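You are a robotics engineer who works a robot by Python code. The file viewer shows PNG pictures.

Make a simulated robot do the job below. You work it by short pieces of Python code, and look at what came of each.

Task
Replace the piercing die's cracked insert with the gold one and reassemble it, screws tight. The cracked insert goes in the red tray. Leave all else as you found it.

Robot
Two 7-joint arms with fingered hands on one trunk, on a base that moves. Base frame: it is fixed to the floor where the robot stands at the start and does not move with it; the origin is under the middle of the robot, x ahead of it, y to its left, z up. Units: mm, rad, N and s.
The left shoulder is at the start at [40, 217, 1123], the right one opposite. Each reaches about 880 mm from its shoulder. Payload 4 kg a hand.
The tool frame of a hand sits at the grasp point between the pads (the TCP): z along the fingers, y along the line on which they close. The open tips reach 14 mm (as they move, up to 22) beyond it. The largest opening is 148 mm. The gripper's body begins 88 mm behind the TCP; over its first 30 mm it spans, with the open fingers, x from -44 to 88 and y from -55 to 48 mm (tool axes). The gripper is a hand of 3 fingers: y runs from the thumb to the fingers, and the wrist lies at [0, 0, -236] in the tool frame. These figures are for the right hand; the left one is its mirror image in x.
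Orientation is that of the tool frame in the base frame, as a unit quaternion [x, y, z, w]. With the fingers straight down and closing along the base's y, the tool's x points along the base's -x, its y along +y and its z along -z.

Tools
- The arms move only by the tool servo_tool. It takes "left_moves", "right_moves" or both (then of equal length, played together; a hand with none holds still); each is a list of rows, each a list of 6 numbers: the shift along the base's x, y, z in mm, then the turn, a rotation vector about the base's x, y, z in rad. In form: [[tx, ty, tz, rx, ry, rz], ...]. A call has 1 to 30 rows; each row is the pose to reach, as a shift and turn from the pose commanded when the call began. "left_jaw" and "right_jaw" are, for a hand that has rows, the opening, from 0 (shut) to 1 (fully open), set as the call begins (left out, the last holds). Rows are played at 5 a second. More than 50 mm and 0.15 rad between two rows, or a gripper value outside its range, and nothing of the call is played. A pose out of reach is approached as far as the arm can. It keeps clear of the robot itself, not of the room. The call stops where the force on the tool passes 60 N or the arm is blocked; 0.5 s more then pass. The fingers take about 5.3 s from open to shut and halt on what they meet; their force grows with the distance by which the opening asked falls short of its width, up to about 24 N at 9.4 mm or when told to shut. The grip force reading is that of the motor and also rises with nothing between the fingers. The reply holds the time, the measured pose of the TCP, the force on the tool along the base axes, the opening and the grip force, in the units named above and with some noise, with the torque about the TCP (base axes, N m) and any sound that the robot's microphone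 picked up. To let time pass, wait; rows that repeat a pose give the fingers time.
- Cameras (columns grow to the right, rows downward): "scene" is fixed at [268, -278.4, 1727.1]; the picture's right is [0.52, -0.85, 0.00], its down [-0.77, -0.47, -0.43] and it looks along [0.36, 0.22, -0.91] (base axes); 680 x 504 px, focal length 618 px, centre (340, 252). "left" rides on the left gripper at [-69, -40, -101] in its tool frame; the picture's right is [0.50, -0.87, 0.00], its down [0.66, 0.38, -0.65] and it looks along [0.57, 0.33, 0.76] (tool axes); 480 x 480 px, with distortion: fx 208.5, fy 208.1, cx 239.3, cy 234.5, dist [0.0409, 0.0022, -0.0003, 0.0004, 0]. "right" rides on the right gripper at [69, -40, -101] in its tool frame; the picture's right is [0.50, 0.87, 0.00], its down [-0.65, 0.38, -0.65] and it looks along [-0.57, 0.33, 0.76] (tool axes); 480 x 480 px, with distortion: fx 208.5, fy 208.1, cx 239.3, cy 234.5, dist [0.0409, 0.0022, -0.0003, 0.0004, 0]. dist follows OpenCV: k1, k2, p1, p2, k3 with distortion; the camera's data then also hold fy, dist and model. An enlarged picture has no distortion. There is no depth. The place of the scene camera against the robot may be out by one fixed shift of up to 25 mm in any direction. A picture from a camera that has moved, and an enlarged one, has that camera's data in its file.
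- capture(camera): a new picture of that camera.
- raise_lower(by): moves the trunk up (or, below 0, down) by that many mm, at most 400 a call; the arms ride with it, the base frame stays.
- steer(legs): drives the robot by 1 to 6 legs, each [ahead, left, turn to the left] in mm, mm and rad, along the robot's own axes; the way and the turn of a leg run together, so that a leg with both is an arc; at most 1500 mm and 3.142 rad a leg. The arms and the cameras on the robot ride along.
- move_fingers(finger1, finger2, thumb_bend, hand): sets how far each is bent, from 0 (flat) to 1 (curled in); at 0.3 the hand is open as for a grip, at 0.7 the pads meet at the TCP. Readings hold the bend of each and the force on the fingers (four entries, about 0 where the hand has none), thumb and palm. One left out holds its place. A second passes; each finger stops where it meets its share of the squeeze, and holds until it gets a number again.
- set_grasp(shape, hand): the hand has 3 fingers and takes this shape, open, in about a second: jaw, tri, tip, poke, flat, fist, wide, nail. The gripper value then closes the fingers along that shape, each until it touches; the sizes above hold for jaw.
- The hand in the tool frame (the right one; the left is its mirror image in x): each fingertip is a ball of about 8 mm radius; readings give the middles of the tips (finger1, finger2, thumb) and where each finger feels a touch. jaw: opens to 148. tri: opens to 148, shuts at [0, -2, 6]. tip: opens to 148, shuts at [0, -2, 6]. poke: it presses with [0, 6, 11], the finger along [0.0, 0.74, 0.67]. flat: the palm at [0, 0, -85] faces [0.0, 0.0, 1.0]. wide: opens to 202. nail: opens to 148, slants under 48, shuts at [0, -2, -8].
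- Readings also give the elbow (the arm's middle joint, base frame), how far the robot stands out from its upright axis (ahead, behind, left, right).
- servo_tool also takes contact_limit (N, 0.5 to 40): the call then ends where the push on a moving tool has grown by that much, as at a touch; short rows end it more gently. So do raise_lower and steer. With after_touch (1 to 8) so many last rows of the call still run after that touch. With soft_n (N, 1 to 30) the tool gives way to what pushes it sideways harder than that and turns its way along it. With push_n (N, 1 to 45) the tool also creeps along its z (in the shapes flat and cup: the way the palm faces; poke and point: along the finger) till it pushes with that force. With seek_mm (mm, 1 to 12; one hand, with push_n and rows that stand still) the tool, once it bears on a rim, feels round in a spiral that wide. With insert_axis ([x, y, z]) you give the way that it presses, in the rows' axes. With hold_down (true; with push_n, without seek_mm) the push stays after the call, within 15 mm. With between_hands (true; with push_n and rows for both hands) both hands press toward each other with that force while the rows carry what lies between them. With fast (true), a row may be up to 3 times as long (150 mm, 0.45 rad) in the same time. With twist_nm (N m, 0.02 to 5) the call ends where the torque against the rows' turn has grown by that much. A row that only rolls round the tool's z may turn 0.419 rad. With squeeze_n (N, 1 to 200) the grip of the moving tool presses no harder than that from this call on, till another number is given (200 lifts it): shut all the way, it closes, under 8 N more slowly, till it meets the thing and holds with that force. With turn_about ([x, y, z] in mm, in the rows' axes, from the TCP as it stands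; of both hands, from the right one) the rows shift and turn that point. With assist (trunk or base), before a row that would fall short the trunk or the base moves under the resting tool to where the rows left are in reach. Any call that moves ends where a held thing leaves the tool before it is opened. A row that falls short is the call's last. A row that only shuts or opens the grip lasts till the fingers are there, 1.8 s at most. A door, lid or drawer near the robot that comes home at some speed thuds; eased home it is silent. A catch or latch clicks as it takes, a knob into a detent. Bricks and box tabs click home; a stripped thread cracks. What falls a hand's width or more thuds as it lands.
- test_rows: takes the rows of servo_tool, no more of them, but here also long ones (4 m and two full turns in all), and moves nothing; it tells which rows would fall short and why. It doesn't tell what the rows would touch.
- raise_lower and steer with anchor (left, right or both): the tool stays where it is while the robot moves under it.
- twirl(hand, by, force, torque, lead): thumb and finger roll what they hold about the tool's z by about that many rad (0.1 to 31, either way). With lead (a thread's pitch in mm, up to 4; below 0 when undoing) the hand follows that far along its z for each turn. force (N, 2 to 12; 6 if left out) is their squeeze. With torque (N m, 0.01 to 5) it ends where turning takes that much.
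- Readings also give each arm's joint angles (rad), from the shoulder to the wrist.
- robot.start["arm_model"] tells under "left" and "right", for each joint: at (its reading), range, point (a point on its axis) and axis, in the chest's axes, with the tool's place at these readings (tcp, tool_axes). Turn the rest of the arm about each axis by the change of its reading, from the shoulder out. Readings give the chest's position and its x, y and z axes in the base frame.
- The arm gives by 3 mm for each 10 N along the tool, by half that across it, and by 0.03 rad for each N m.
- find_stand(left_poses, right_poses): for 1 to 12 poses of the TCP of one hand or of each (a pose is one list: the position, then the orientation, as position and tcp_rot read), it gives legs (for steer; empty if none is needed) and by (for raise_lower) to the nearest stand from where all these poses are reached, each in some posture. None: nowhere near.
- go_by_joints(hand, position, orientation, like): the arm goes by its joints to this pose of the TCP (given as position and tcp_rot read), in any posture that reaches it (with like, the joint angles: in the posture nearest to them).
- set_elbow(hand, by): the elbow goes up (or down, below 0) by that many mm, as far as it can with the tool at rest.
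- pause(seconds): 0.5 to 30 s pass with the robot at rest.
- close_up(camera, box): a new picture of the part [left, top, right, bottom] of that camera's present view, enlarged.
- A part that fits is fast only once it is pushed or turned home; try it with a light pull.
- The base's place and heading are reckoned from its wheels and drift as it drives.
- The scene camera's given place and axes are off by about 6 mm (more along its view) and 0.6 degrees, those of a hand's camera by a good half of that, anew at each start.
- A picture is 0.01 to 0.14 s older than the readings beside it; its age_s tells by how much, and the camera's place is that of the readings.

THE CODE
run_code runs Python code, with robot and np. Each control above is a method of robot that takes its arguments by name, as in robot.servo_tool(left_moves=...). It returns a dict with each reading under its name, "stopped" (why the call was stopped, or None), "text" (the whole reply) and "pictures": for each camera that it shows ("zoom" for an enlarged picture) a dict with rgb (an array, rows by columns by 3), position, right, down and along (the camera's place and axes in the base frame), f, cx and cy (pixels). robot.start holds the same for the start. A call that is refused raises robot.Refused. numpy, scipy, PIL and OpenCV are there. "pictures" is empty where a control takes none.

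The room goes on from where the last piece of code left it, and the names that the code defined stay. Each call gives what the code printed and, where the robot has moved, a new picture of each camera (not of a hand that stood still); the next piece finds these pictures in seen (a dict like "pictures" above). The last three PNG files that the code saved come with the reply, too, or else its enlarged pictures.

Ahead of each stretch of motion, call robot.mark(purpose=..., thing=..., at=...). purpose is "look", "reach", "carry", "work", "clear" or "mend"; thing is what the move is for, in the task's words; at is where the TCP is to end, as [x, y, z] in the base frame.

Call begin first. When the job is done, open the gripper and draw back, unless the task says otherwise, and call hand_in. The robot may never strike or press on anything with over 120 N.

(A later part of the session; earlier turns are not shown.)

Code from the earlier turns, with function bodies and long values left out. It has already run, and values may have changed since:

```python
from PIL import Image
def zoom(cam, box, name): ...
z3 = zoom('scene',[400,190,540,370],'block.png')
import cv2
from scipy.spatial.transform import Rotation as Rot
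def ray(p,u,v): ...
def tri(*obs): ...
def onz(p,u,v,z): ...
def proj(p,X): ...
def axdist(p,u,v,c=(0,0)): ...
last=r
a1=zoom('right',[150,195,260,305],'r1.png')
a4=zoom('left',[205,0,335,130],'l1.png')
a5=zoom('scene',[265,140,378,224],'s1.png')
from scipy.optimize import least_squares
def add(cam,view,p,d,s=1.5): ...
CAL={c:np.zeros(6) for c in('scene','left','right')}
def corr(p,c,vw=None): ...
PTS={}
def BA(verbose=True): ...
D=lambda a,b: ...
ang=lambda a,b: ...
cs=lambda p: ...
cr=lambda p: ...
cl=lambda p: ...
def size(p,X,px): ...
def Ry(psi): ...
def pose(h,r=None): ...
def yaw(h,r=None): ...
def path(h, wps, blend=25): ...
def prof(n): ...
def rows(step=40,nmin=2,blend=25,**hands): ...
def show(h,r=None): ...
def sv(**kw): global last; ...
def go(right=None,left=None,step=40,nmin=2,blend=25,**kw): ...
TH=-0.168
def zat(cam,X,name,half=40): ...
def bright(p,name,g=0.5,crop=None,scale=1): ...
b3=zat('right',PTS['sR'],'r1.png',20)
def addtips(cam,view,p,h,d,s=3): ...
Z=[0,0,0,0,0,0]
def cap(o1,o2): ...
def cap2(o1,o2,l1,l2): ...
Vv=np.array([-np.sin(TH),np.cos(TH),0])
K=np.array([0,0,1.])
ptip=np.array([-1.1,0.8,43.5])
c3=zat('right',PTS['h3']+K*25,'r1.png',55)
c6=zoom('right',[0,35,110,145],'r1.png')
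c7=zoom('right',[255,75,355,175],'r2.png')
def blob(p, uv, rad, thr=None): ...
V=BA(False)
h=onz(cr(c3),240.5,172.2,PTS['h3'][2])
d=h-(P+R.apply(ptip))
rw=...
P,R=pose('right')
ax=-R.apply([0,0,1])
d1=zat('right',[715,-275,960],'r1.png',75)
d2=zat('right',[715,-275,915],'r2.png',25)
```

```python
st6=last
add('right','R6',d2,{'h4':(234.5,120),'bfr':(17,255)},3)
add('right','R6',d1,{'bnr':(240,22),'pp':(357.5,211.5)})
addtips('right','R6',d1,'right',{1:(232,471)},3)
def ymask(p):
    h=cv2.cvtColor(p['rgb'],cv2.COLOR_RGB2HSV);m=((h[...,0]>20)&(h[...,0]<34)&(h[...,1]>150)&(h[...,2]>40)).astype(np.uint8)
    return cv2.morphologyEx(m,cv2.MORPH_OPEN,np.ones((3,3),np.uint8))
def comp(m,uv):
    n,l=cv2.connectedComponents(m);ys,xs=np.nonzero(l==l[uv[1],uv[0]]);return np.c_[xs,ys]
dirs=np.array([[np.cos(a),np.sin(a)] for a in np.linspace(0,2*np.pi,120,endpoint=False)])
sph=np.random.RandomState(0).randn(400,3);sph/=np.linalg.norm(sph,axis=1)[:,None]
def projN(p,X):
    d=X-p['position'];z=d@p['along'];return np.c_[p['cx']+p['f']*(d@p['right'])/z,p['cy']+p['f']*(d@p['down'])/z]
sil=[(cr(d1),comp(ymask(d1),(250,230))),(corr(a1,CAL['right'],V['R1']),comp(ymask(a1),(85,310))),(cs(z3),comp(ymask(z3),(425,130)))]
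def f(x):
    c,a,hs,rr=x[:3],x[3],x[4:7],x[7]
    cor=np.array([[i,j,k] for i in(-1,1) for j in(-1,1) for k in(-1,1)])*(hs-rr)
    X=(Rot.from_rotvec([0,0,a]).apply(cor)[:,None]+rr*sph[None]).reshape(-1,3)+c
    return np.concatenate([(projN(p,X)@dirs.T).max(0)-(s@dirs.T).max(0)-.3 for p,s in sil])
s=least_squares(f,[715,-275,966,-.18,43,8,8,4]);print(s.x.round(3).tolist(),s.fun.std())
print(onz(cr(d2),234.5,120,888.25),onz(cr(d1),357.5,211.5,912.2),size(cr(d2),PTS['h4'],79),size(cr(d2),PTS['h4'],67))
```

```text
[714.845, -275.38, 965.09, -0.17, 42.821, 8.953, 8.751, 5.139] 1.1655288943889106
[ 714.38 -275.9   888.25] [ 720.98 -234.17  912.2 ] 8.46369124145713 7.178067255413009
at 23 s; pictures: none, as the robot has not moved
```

```python
def mf(h,f1=None,f2=None,t=None):
    global last
    kw={k:v for k,v in(('finger1',f1),('finger2',f2),('thumb_bend',t)) if v is not None}
    last=robot.move_fingers(hand=h,**kw);show(h)
    print([l for l in last['text'].split('\n') if l.split(':')[0] not in robot.start]);return last
B=lambda r:0.3+(82-r)/185
go(right=[([714.7,-275.5,971.0],Ry(-0.17))],step=12)
mf('right',B(36),B(36),B(18.5))
```

```text
right t 24.2 stop None | p [714.8, -275.3, 971.3] yaw -0.166 z [-0.0, -0.006] F [-0.2, -0.5, 0.1] M [-0.01, 0.02, 0.02] w 71.9 ff 0.1 [0.1, 0.0, 0.0, 0.0, 0.1, 0.0] bend [0.5, 0.5, 0.51] tips [[38.3, 22.2, 6.2], [-37.6, 21.6, 6.0], [0.0, -44.3, 6.0]] j [1.709, 0.613, -1.515, 1.442, -2.217, 2.128, 1.662]
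["right joints allow a turn about the tool's z of: [1.745, -4.712]"]
right t 25.0 stop None | p [714.7, -275.4, 971.3] yaw -0.166 z [-0.0, -0.006] F [-0.1, 0.4, 0.8] M [-0.01, -0.01, 0.02] w 35.6 ff 0.0 [0.0, 0.0, 0.0, 0.0, 0.1, 0.0] bend [0.54, 0.54, 0.64] tips [[32.7, 18.8, 6.3], [-33.0, 19.3, 6.0], [-0.3, -19.3, 5.9]] j [1.707, 0.614, -1.515, 1.442, -2.218, 2.128, 1.662]
['left_mean force: [-0.12, 0.15, 0.25]', 'right_mean force: [0.18, 0.21, -0.16]']
at 25 s; pictures: scene, right
```

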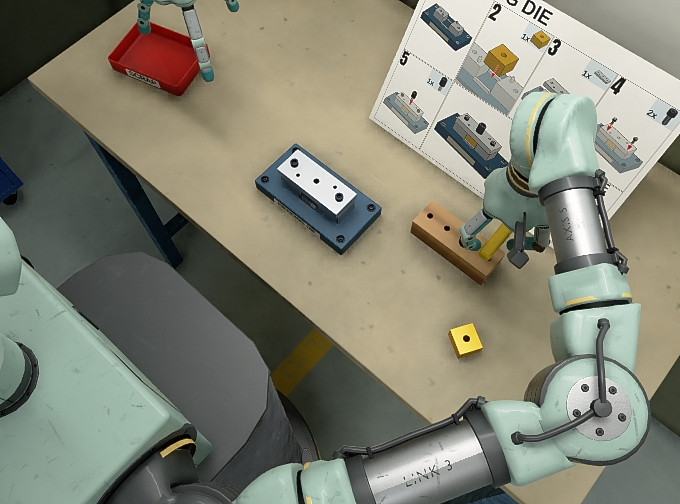

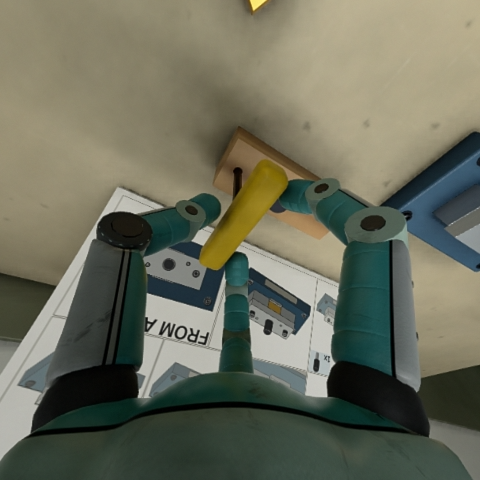

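```python
st_key=last
mf('right',B(22),B(22),B(6))
e1=zat('right',[715,-275,950],'r1.png',75)
e2=zat('right',[715,-275,915],'r2.png',25);bright(e2,'r2.png')
```

```text
right t 26.3 stop None | p [714.7, -275.4, 971.2] yaw -0.164 z [-0.0, -0.002] F [0.0, -0.2, 0.3] M [0.15, 0.01, -0.03] w 22.8 ff 17.4 [8.8, 8.7, 0.0, 0.0, 17.8, 0.1] bend [0.56, 0.56, 0.71] tips [[25.3, 22.4, 8.2], [-24.8, 22.1, 7.7], [0.1, -5.3, 4.6]] j [1.707, 0.614, -1.513, 1.442, -2.217, 2.126, 1.662]
['left_mean force: [0.29, -0.05, 0.16]', 'right_mean force: [0.14, 0.02, 0.98]', 'right_touch: [[25.2, 16.2, 7.7], [-25.2, 16.4, 8.1], [-0.2, -0.9, 6.7]]']
at 26 s; pictures: scene, right, r1.png, r2.png
```

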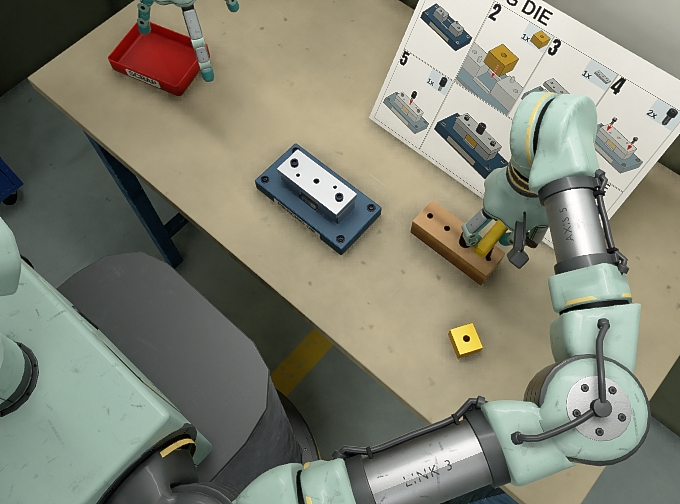

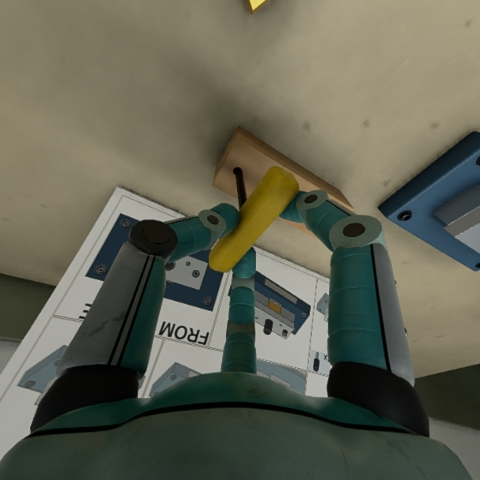

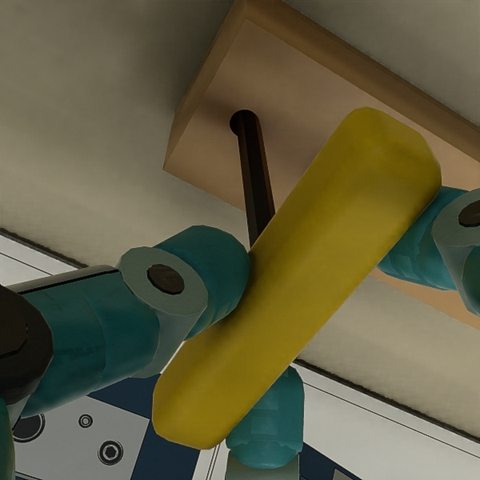

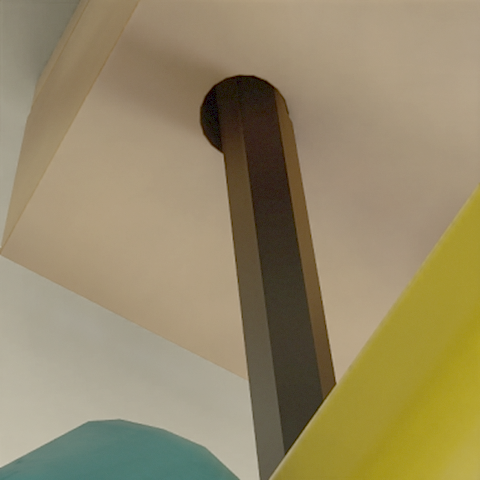

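```python
print(proj(cr(e1),PTS['bfr']),proj(cr(d1),PTS['bfr']))
robot.mark(purpose="carry", thing="hex key", at=[675,-42,1040])
o=-7.5*Vv
sv(right_moves=[list(o*f+K*z)+[0,0,0] for f,z in ((.5,0),(1,1),(1,6),(1,15),(1,28),(1,44),(1,58),(1,68))])
e3=zat('right',[715,-275,1000],'r1.png',75)
e4=zat('right',[715,-275,950],'r2.png',25);bright(e4,'r2.png')
e5=zat('scene',[715,-275,970],'s1.png',55)
```

```text
[162.34 165.02] [168.08 164.52]
right t 28.3 stop None | p [714.3, -281.6, 1039.1] yaw -0.164 z [-0.0, -0.002] F [-1.1, 0.3, -0.7] M [-0.03, 0.0, 0.01] w 22.4 ff 19.9 [10.3, 10.0, 0.1, 0.0, 20.1, 0.0] bend [0.55, 0.55, 0.71] tips [[25.8, 23.4, 8.9], [-24.6, 22.4, 9.1], [0.1, -4.0, 2.9]] j [1.859, 0.593, -1.56, 1.351, -2.176, 2.236, 1.539]
['right_touch: [[26.1, 18.7, 5.7], [-26.1, 18.2, 7.1], [-0.5, 0.8, 4.2]]', "right joints allow a turn about the tool's z of: [1.745, -4.538]"]
at 28 s; pictures: scene, right, r1.png, r2.png, s1.png
```

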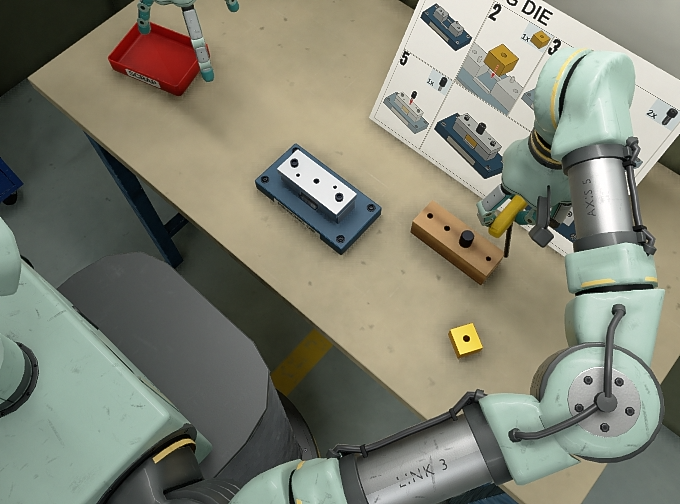

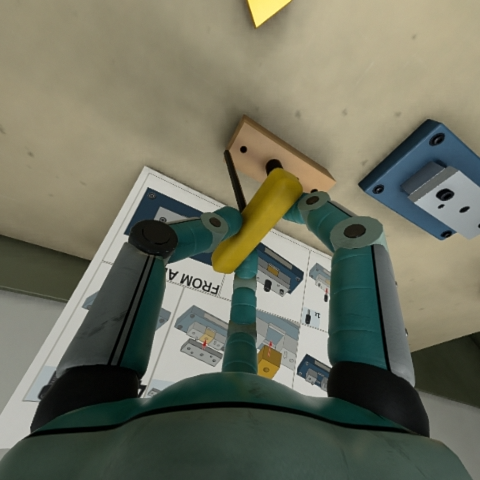

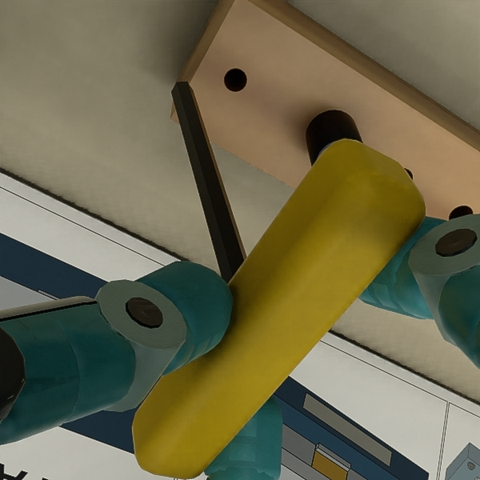

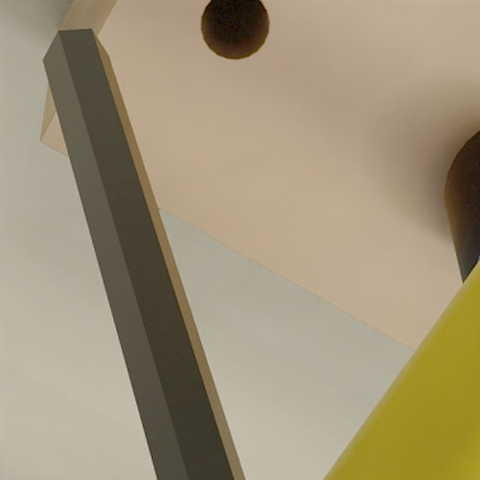

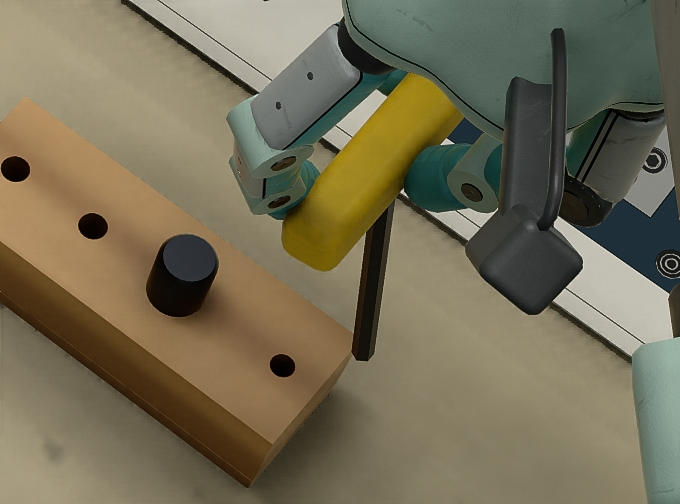

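```python
st7=last
P,R=pose('right')
def plane(p,a,b):
    o,d=ray(p,*a);_,e=ray(p,*b);n=np.cross(d,e);return n/np.linalg.norm(n)
tipX=tri((cr(e4),77,58),(cs(e5),364,350));print(tipX,R.inv().apply(tipX[0]-P))
axk=np.cross(plane(cr(e4),(77,58),(200,478)),plane(cs(e5),(364,350),(380.5,232)));axk/=np.linalg.norm(axk);axk*=-np.sign(axk[2])
print(axk.round(3).tolist(),R.inv().apply(axk).round(3).tolist())
print(onz(cr(e4),*blob(e4,(235,26),45)[0],888.25),onz(cs(e5),*blob(e5,(282,366),25)[0],888.25),onz(cs(e5),*blob(e5,(93,226),25)[0],888.25),PTS['h4'],PTS['h2'])
```

```text
(array([ 710.36, -294.73,  932.  ]), [0.3, 0.3]) [  1.76 -13.38 107.13]
[-0.031, -0.195, -0.98] [-0.001, -0.196, 0.981]
[ 715.62 -274.29  888.25] [ 714.93 -274.79  888.25] [ 728.4  -197.64  888.25] [ 715.15 -275.08  888.25] [ 728.17 -197.89  888.26]
at 28 s; pictures: none, as the robot has not moved
```

```python
ktip=R.inv().apply(tipX[0]-P);kax=R.inv().apply(axk)
def rect(p,X,half=9,n=450,g=0.5,lo=None):
    # top view: base +x up, base +y left
    t=np.linspace(half,-half,n);gx,gy=np.meshgrid(t,t,indexing='ij')
    pts=np.c_[gx.ravel()+X[0],gy.ravel()+X[1],np.full(n*n,X[2])];uv=projN(p,pts).astype(np.float32)
    im=cv2.remap(p['rgb'],uv[:,0].reshape(n,n),uv[:,1].reshape(n,n),cv2.INTER_CUBIC).astype(float)
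    im=np.clip(im/(lo or 255),0,1)**g*255;im=im.astype(np.uint8).copy()
    cv2.drawMarker(im,(n//2,n//2),(255,0,0),cv2.MARKER_CROSS,10,1);return im
ims=[rect(corr(b3,CAL['right'],V['R2']),PTS['sR'],lo=90,g=.7),rect(cs(a5),PTS['sR'],lo=90,g=.7),rect(corr(a4,CAL['left'],V['L1']),PTS['sL'],lo=110,g=.8),rect(cs(a5),PTS['sL'],lo=90,g=.7)]
Image.fromarray(np.vstack([np.hstack(ims[:2]),np.hstack(ims[2:])])).save('hex.png')
```

```text
at 28 s; pictures: hex.png
```

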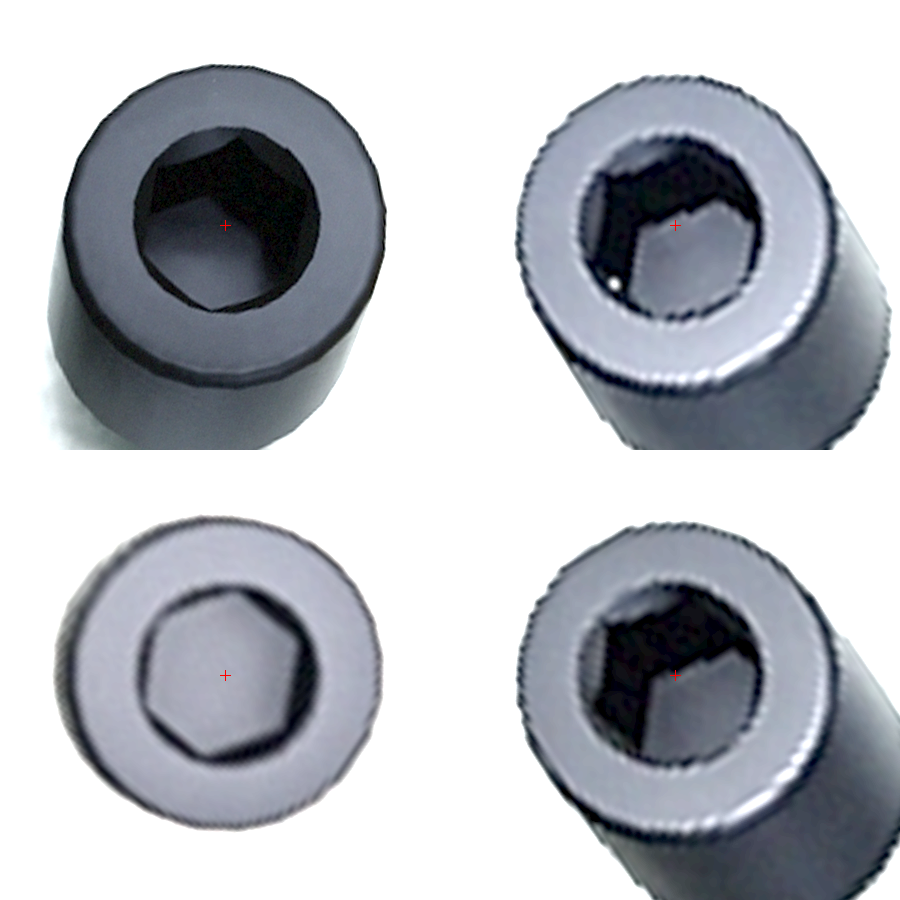

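```python
def Rk(psi):
    v=np.cross(kax,K);A=Rot.from_rotvec(v/np.linalg.norm(v)*np.arcsin(np.linalg.norm(v)));return Ry(psi)*A
def kp(X,psi): return (np.array(X,float)-Rk(psi).apply(ktip),Rk(psi))
robot.mark(purpose="carry", thing="hex key to the left screw", at=list(map(float,kp(PTS['sL']-K*5,TH)[0])))
go(right=[kp([705,-200,955],TH),kp([692,30,950],TH),kp(PTS['sL']+K*7,TH)],blend=40)
def lookkey(X):
    global k1,k2,k3
    k1=zat('right',X,'r1.png',18);k2=zat('left',X,'l1.png',15);k3=zat('scene',X,'s1.png',18)
    bright(k1,'r1.png',.6);bright(k2,'l1.png',.6);bright(k3,'s1.png',.6)
    P,R=pose('right');T=P+R.apply(ktip)
    print('tip',T,[proj(c,T) for c in(cr(k1),cl(k2),cs(k3))])
lookkey(PTS['sL']+K*4);print([proj(c,PTS['sL']) for c in(cr(k1),cl(k2),cs(k3))])
```

```text
right t 31.5 stop None | p [690.0, 48.4, 1033.9] yaw -0.165 z [0.03, 0.191] F [-0.6, 1.1, -1.1] M [0.01, 0.0, 0.02] w 22.4 ff 19.8 [10.3, 9.9, 0.1, 0.1, 20.1, 0.0] bend [0.55, 0.55, 0.71] tips [[25.8, 23.4, 8.9], [-24.6, 22.4, 9.1], [0.1, -4.0, 2.9]] j [1.689, 0.045, -1.257, 1.408, -2.196, 2.117, 2.232]
['right_touch: [[25.3, 18.9, 5.9], [-26.6, 18.6, 6.1], [-0.1, 1.3, 4.3]]', "right joints allow a turn about the tool's z of: [1.047, -5.236]"]
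tip [689.3   56.23 926.21] [array([229.26, 231.35]), array([247.61, 286.15]), array([345.42, 258.79])]
[array([235.01, 219.81]), array([240.23, 213.68]), array([343.87, 273.88])]
at 32 s; pictures: scene, right, r1.png, l1.png, s1.png
```

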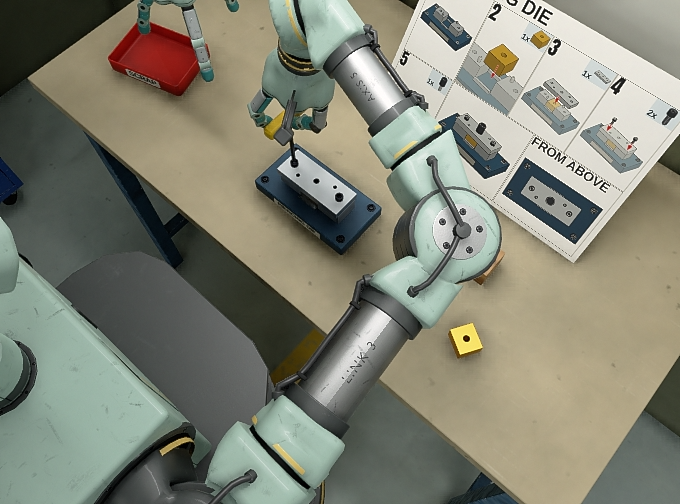

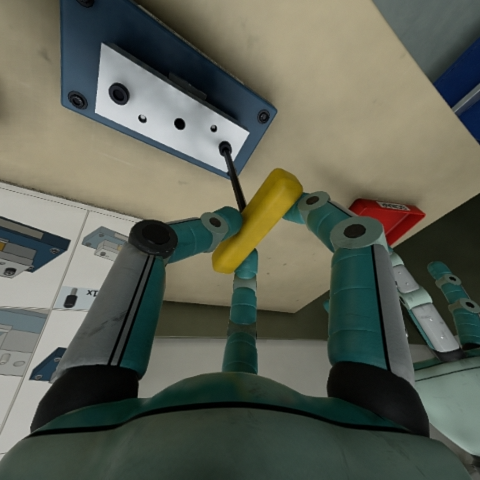

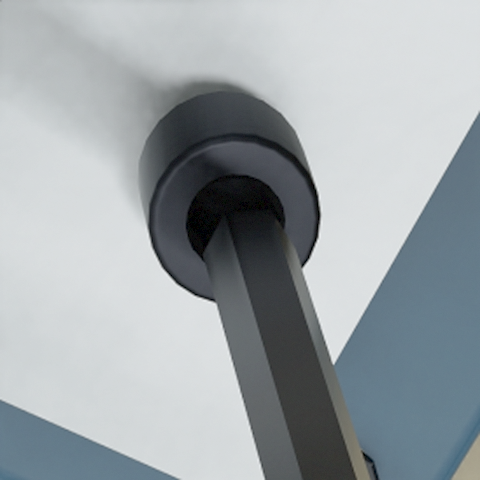

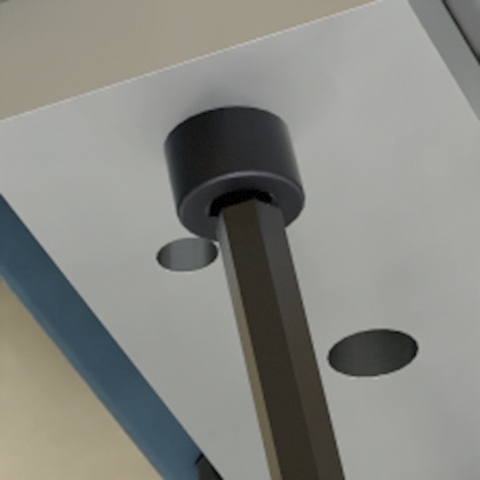

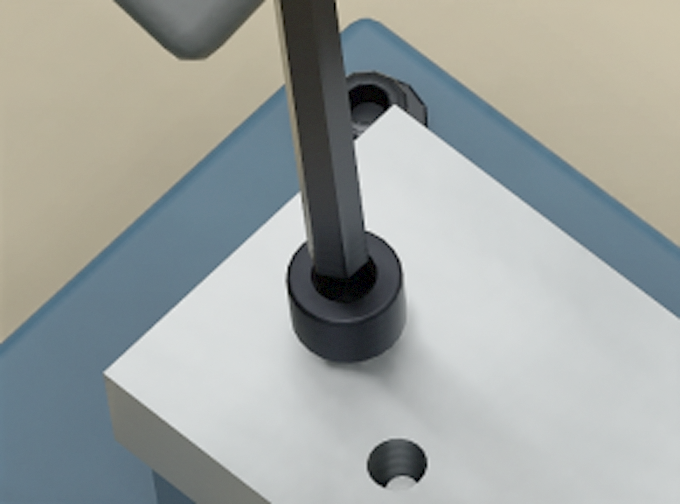

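```python
def rel(X,*obs):
    # offset of a point from reference X, by pixel differences in several views: (pic, ref uv, point uv)
    f=lambda d:np.concatenate([proj(p,X+d)-proj(p,X)-(np.array(b)-a) for p,a,b in obs])
    s=least_squares(f,np.zeros(3));print('rel',s.x,'res',s.fun.round(1));return s.x
d=rel(PTS['sL'],(cr(k1),(236,220),(250.5,253)),(cl(k2),(241,207),(250,215)),(cs(k3),(345,274),(339,254)))
P,R=pose('right')
ax=np.linalg.svd(np.array([plane(cr(k1),(250.5,253),(317,478)),plane(cl(k2),(250,215),(309,478)),plane(cs(k3),(339,254),(306,2))]))[2][2];ax*=-np.sign(ax[2]);print(ax.round(3).tolist())
print(R.inv().apply(PTS['sL']+d-P),ktip)
e4b=zoom('right',[218,148,268,198],'r2.png');bright(e4b,'r2.png');print(e4b['cx'],e4b['cy'],e4['cx'],e4['cy'])
```

```text
rel [1.19 1.26 2.04] res [-0.3 -1.3 -1.1 -0.3  1.2 -2.7]
[-0.002, -0.009, -1.0]
[ -0.63 -10.76 112.48] [  1.76 -13.38 107.13]
204.5 828.5 194.9 838.9
at 32 s; pictures: r2.png
```

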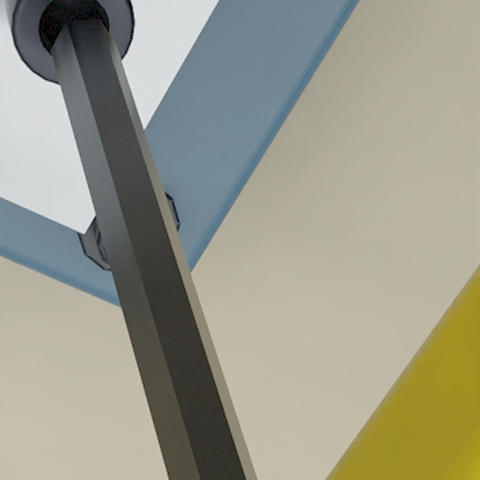

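```python
ktip=R.inv().apply(PTS['sL']+d-P);kax=R.inv().apply(ax)
sv(right_moves=[[-d[0],-d[1],z,0,0,0] for z in (0,-.5,-1.5,-3,-4.5,-6,-7.5)],contact_limit=3)
lookkey(PTS['sL']+K*4)
```

```text
right t 33.2 stop None | p [688.8, 46.3, 1027.2] yaw -0.165 z [0.03, 0.191] F [0.5, -0.1, -0.1] M [-0.01, -0.05, 0.01] w 22.4 ff 20.0 [10.2, 10.0, 0.0, 0.1, 20.2, 0.0] bend [0.55, 0.55, 0.71] tips [[25.8, 23.4, 8.9], [-24.6, 22.4, 9.1], [0.1, -4.0, 2.9]] j [1.676, 0.052, -1.26, 1.428, -2.201, 2.108, 2.244]
['right_touch: [[25.5, 18.8, 6.0], [-26.3, 18.2, 6.2], [-0.3, 0.8, 4.5]]', "right joints allow a turn about the tool's z of: [1.047, -5.411]"]
tip [691.04  57.3  914.76] [array([212.1 , 185.87]), array([235.84, 162.65]), array([352.84, 300.16])]
at 33 s; pictures: scene, right, r1.png, l1.png, s1.png
```

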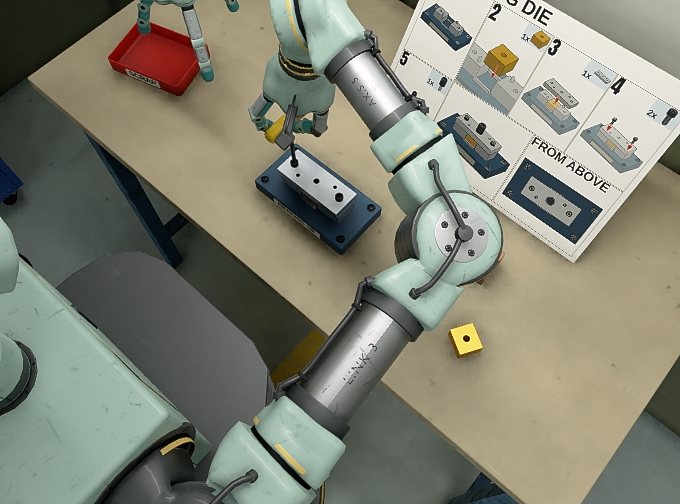

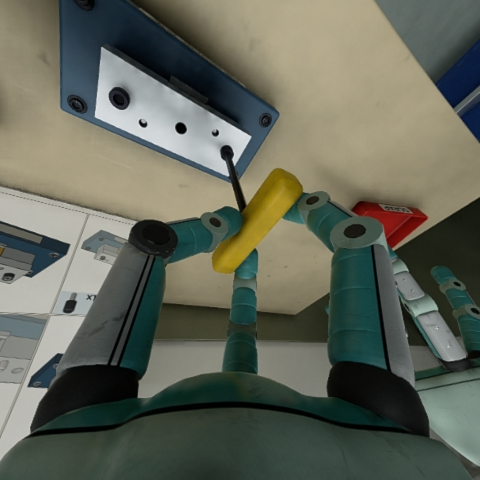

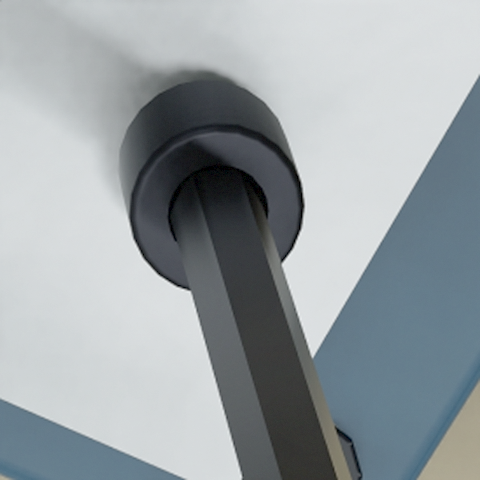

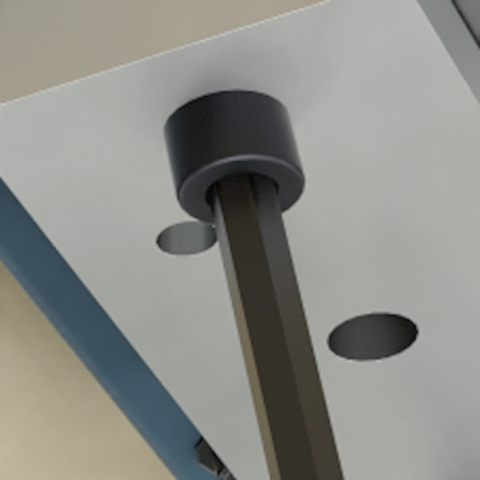

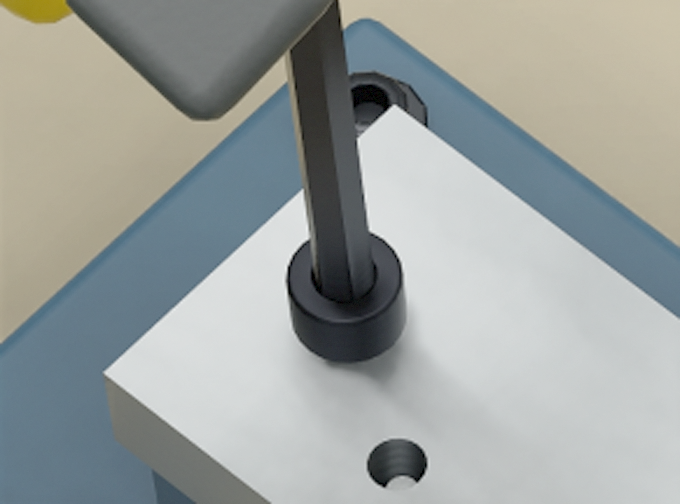

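```python
def kturn(a,dz=0,step=0.12,dxy=(0,0),**kw):
    P,R=pose('right');n=int(np.ceil(abs(a)/step));T=R.apply(ktip)
    return sv(right_moves=[[dxy[0]*f,dxy[1]*f,dz*f,0,0,a*f] for f in np.arange(1,n+1)/n],turn_about=[float(T[0]),float(T[1]),0],**kw)
robot.mark(purpose="work", thing="loosen the left screw", at=list(map(float,pose('right')[0])))
kturn(0.36,dz=-1,step=0.09,dxy=(0,.6))
lookkey(PTS['sL']+K*4)
```

```text
right t 34.5 stop None | p [692.3, 49.6, 1026.7] yaw 0.191 z [-0.039, 0.196] F [0.1, 0.0, 2.8] M [0.03, 0.06, 0.01] w 22.5 ff 20.0 [10.3, 10.0, 0.1, 0.0, 20.3, 0.1] bend [0.55, 0.55, 0.71] tips [[25.8, 23.4, 8.9], [-25.1, 24.1, 8.7], [0.1, -4.0, 2.9]] j [1.709, 0.035, -1.318, 1.321, -2.089, 2.084, 1.829]
['right_touch: [[27.7, 18.9, 6.8], [-25.7, 19.2, 5.7], [-0.6, 0.8, 3.6]]', "right joints allow a turn about the tool's z of: [1.571, -4.887]"]
tip [690.55  61.44 914.34] [array([255.62, 206.75]), array([194.86, 158.28]), array([320.04, 289.08])]
at 35 s; pictures: scene, right, r1.png, l1.png, s1.png
```

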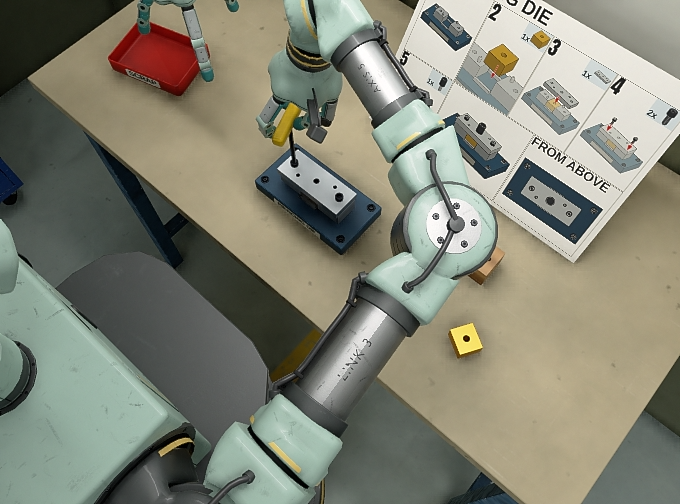

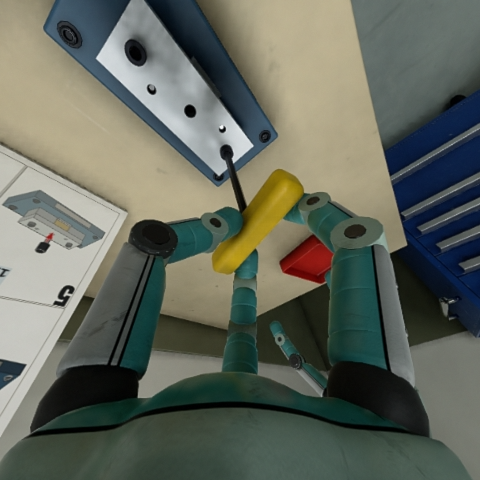

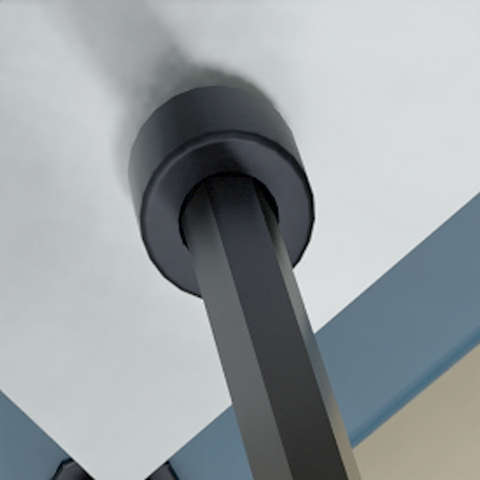

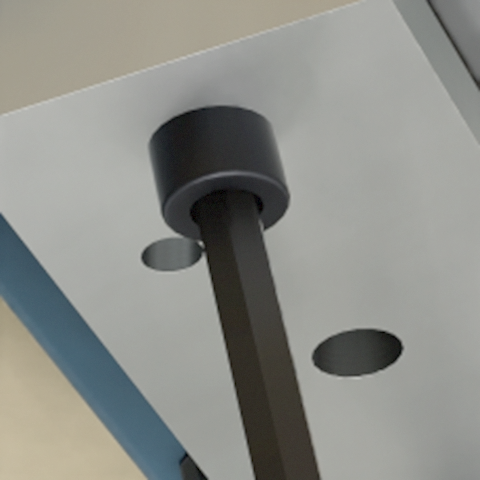

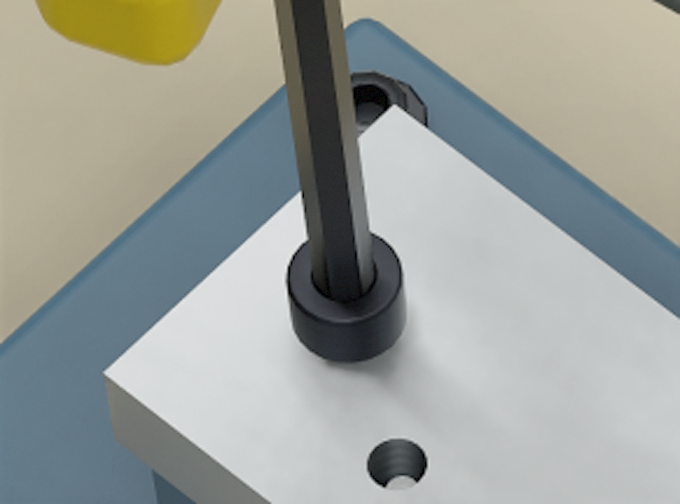

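```python
k3a=k3
kturn(0.4,dz=0,step=0.1,dxy=(.3,-2))
lookkey(PTS['sL']+K*4)
print(last['trunk travel left (down, up)'],last['chest position'],last['robot x, y, heading'])
```

```text
right t 35.8 stop None | p [697.0, 47.8, 1026.2] yaw 0.591 z [-0.117, 0.166] F [-0.1, 0.6, 3.2] M [0.09, 0.05, 0.0] w 22.4 ff 18.7 [10.0, 9.7, 0.0, 0.1, 18.8, 0.1] bend [0.55, 0.55, 0.71] tips [[25.8, 23.4, 8.9], [-25.1, 24.1, 8.7], [0.1, -4.0, 2.9]] j [1.761, -0.007, -1.408, 1.183, -1.984, 2.096, 1.335]
['right_touch: [[25.9, 19.6, 6.0], [-25.1, 18.4, 8.4], [0.3, 0.9, 3.7]]', "right joints allow a turn about the tool's z of: [2.094, -4.363]"]
tip [690.22  58.07 913.88] [array([230.23, 176.74]), array([207.66, 170.54]), array([343.66, 306.66])]
[-294.0, 212.0] [203.1, 42.6, 1121.9] [200.7, 39.0, -0.175]
at 36 s; pictures: scene, right, r1.png, l1.png, s1.png
```

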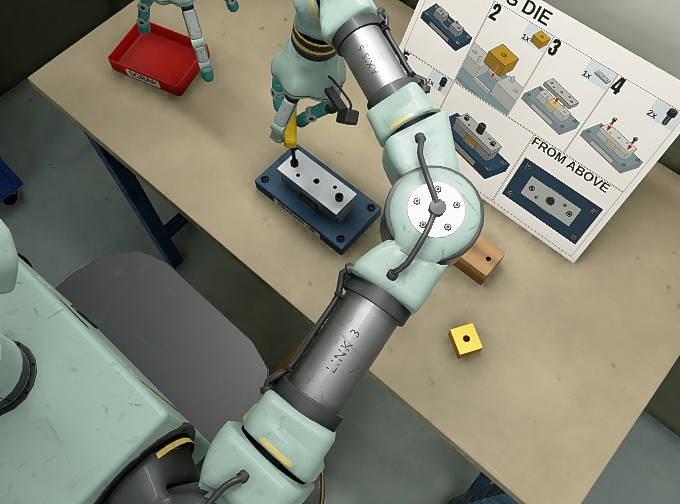

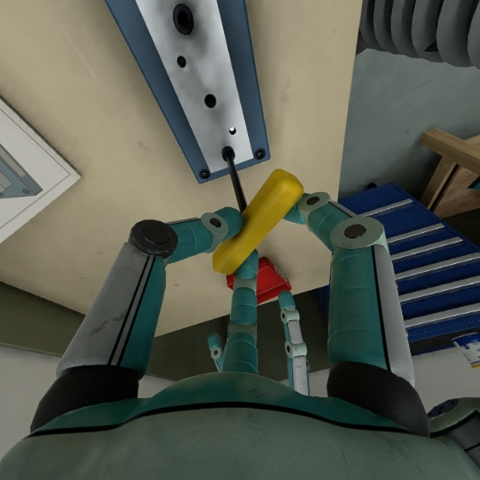

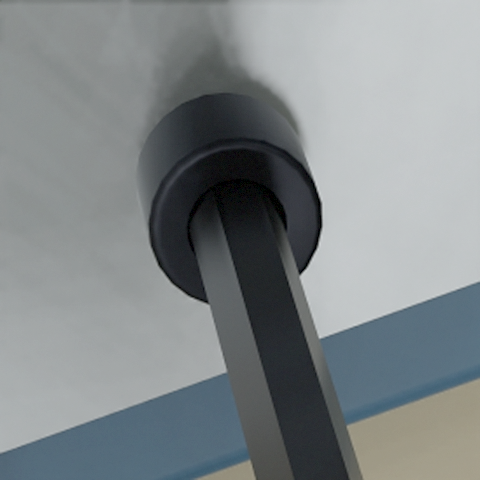

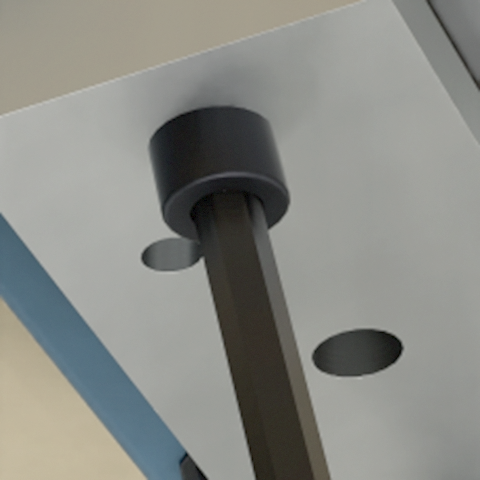

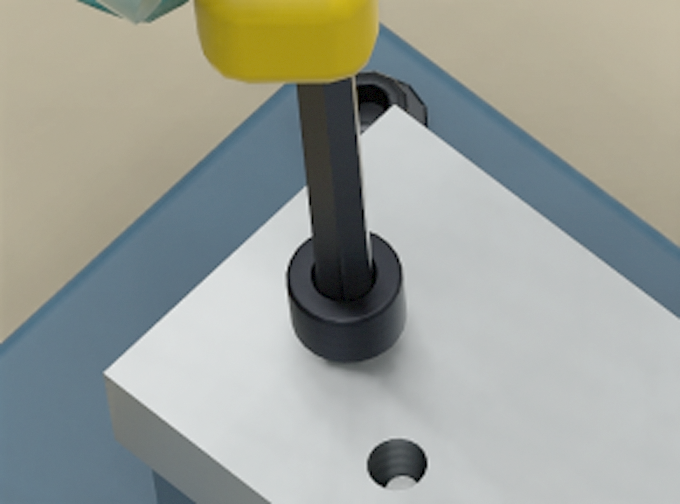

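```python
def zavg(cam,X,half,n=4):
    p=robot.capture(camera=cam)['pictures'][cam];u,v=proj(corr(p,CAL[cam]),X)
    W,H=(680,504) if cam=='scene' else (480,480);hx=half*W/H
    box=[int(round(u-hx)),int(round(v-half)),int(round(u+hx)),int(round(v+half))]
    ps=[robot.close_up(camera=cam,box=box)['pictures']['zoom'] for i in range(n)]
    q=dict(ps[0]);q['rgb']=np.mean([x['rgb'] for x in ps],0).astype(np.float32);return q
m1=zavg('right',PTS['sL'],14);m2=zavg('scene',PTS['sL'],10);m3=zavg('left',PTS['sL']-K*3,8)
ims=[rect(cr(m1),PTS['sL'],lo=70,g=.6),rect(cs(m2),PTS['sL'],lo=70,g=.6),rect(cs(k3a),PTS['sL'],lo=70,g=.6),cv2.resize((np.clip(m3['rgb']/90,0,1)**.6*255).astype(np.uint8),(450,450))]
Image.fromarray(np.vstack([np.hstack(ims[:2]),np.hstack(ims[2:])])).save('hex.png')
```

```text
at 36 s; pictures: hex.png
```

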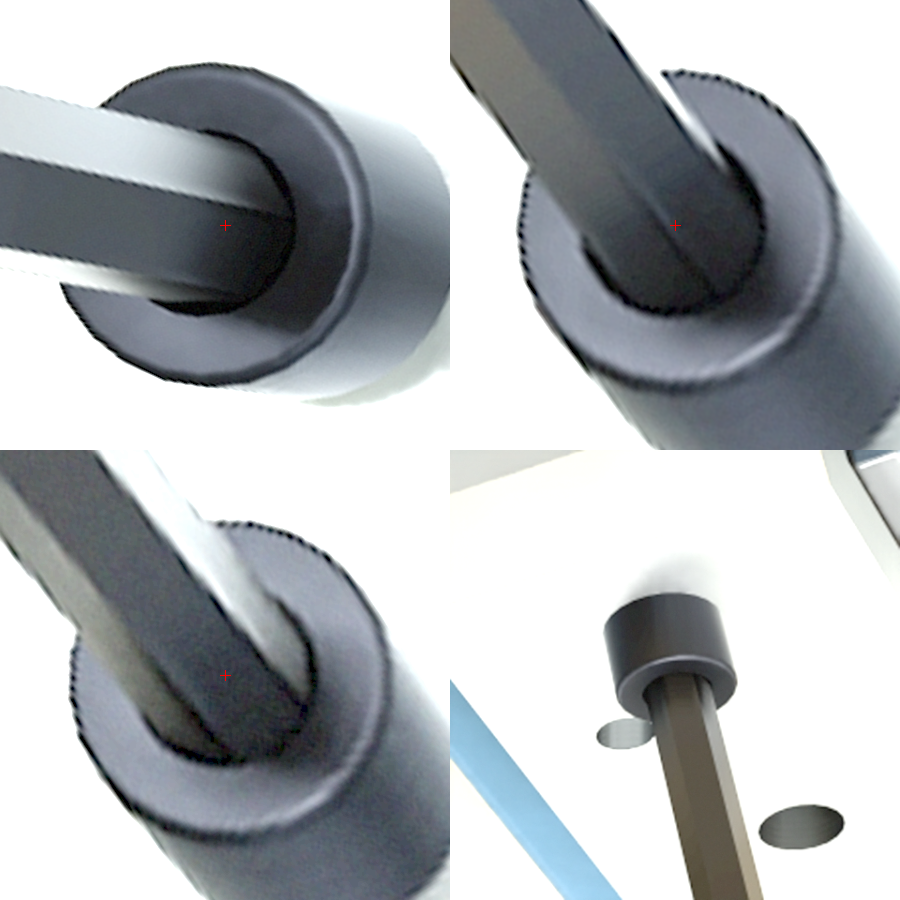

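```python
k2a=k2;k3b=k3
kturn(1.33,dz=0.3,step=0.12,twist_nm=0.2)
lookkey(PTS['sL']+K*4)
```

```text
right t 38.8 stop None | p [701.4, 62.1, 1027.0] yaw 1.924 z [-0.188, -0.068] F [-0.6, -0.4, 2.6] M [-0.03, 0.14, -0.01] w 22.5 ff 19.1 [10.0, 9.4, 0.0, 0.1, 18.1, 0.1] bend [0.55, 0.55, 0.71] tips [[25.8, 23.4, 8.9], [-25.1, 24.1, 8.7], [0.1, -4.0, 2.9]] j [1.922, -0.262, -1.758, 0.803, -1.834, 2.236, -0.278]
['right_touch: [[25.4, 19.0, 8.7], [-24.4, 18.2, 8.4], [-0.3, 0.6, 4.4]]', "right joints allow a turn about the tool's z of: [3.665, -2.618]"]
tip [689.93  58.71 914.64] [array([223.38, 200.66]), array([218.45, 172.28]), array([337.06, 302.33])]
at 39 s; pictures: scene, right, r1.png, l1.png, s1.png
```

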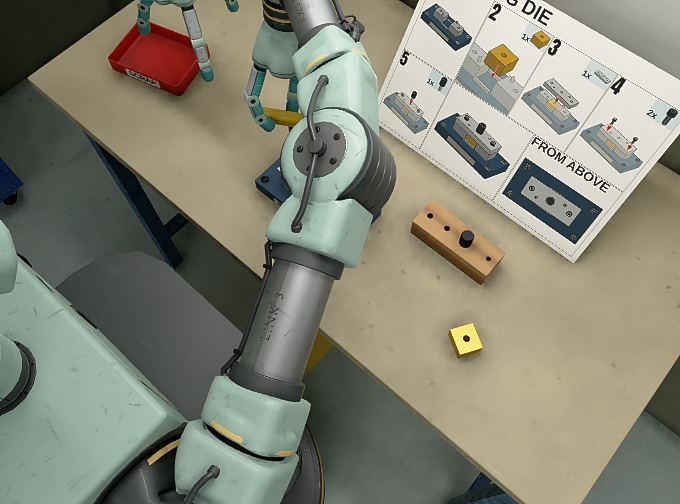

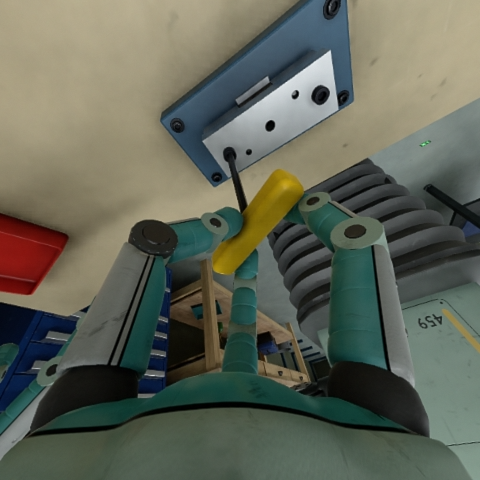

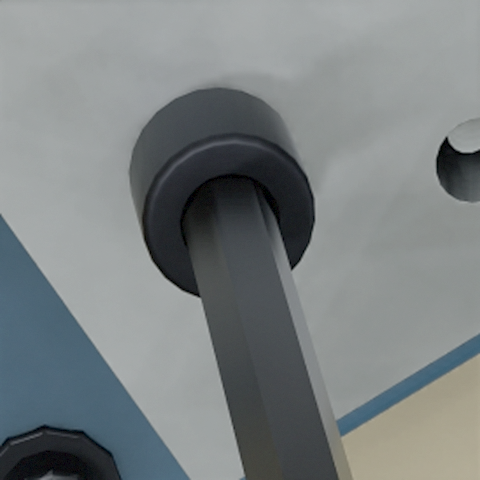

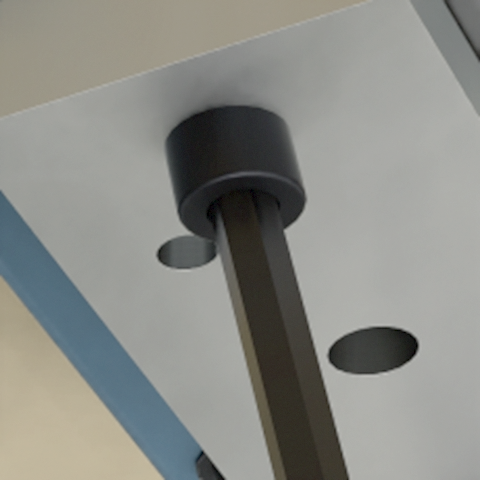

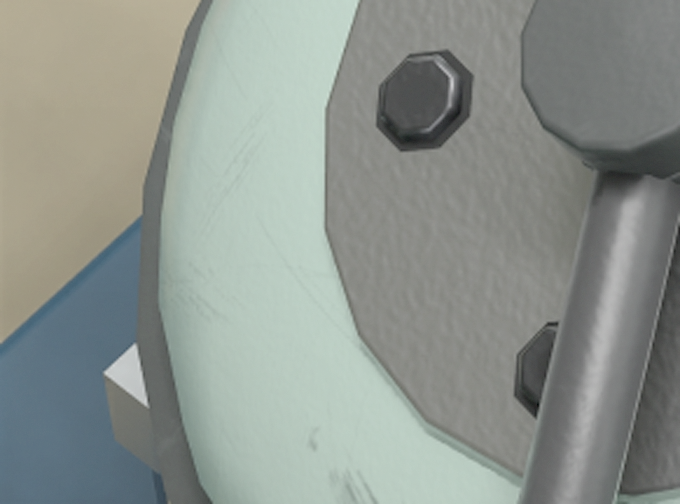

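```python
robot.mark(purpose="carry", thing="hex key to the right screw", at=list(map(float,kp(PTS['sR']-K*5,TH)[0])))
P,R=pose('right');T=P+R.apply(ktip)
def kmove(wps,da,n,**kw):
    # move the key's tip through way points while turning about the shaft; the turn starts after the first way point
    P,R=pose('right');T=P+R.apply(ktip);rw=[list((wps[0]-T)*f)+[0,0,0] for f in(.35,1)] if len(wps)>1 else []
    A=wps[0] if len(wps)>1 else T
    for f in prof(n):
        p=A+(wps[-1]-A)*f+K*kw.get('arc',10)*np.sin(np.pi*f);rw.append(list(p-T)+[0,0,da*f])
    kw.pop('arc',None)
    return sv(right_moves=[[float(x) for x in r] for r in rw],turn_about=list(map(float,R.apply(ktip))),**kw)
kmove([T+K*12,PTS['sR']+K*4],TH-yaw('right'),17)
lookkey(PTS['sR']+K*4)
```

```text
right t 43.1 stop None | p [674.3, -46.8, 1034.7] yaw -0.171 z [0.033, 0.193] F [-0.5, 0.3, 0.1] M [0.0, 0.01, -0.02] w 22.5 ff 19.2 [9.9, 9.8, 0.1, 0.0, 19.6, 0.1] bend [0.55, 0.55, 0.71] tips [[25.8, 23.4, 8.9], [-25.1, 24.1, 8.7], [0.1, -4.0, 2.9]] j [1.67, 0.297, -1.234, 1.616, -2.162, 2.155, 2.182]
['right_touch: [[25.9, 19.6, 6.1], [-25.4, 19.3, 5.3], [0.6, 0.8, 3.7]]', "right joints allow a turn about the tool's z of: [1.222, -5.236]"]
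tip [676.78 -35.61 922.29] [array([220.8 , 252.34]), array([258.74, 235.41]), array([351.82, 242.63])]
at 43 s; pictures: scene, right, r1.png, l1.png, s1.png
```

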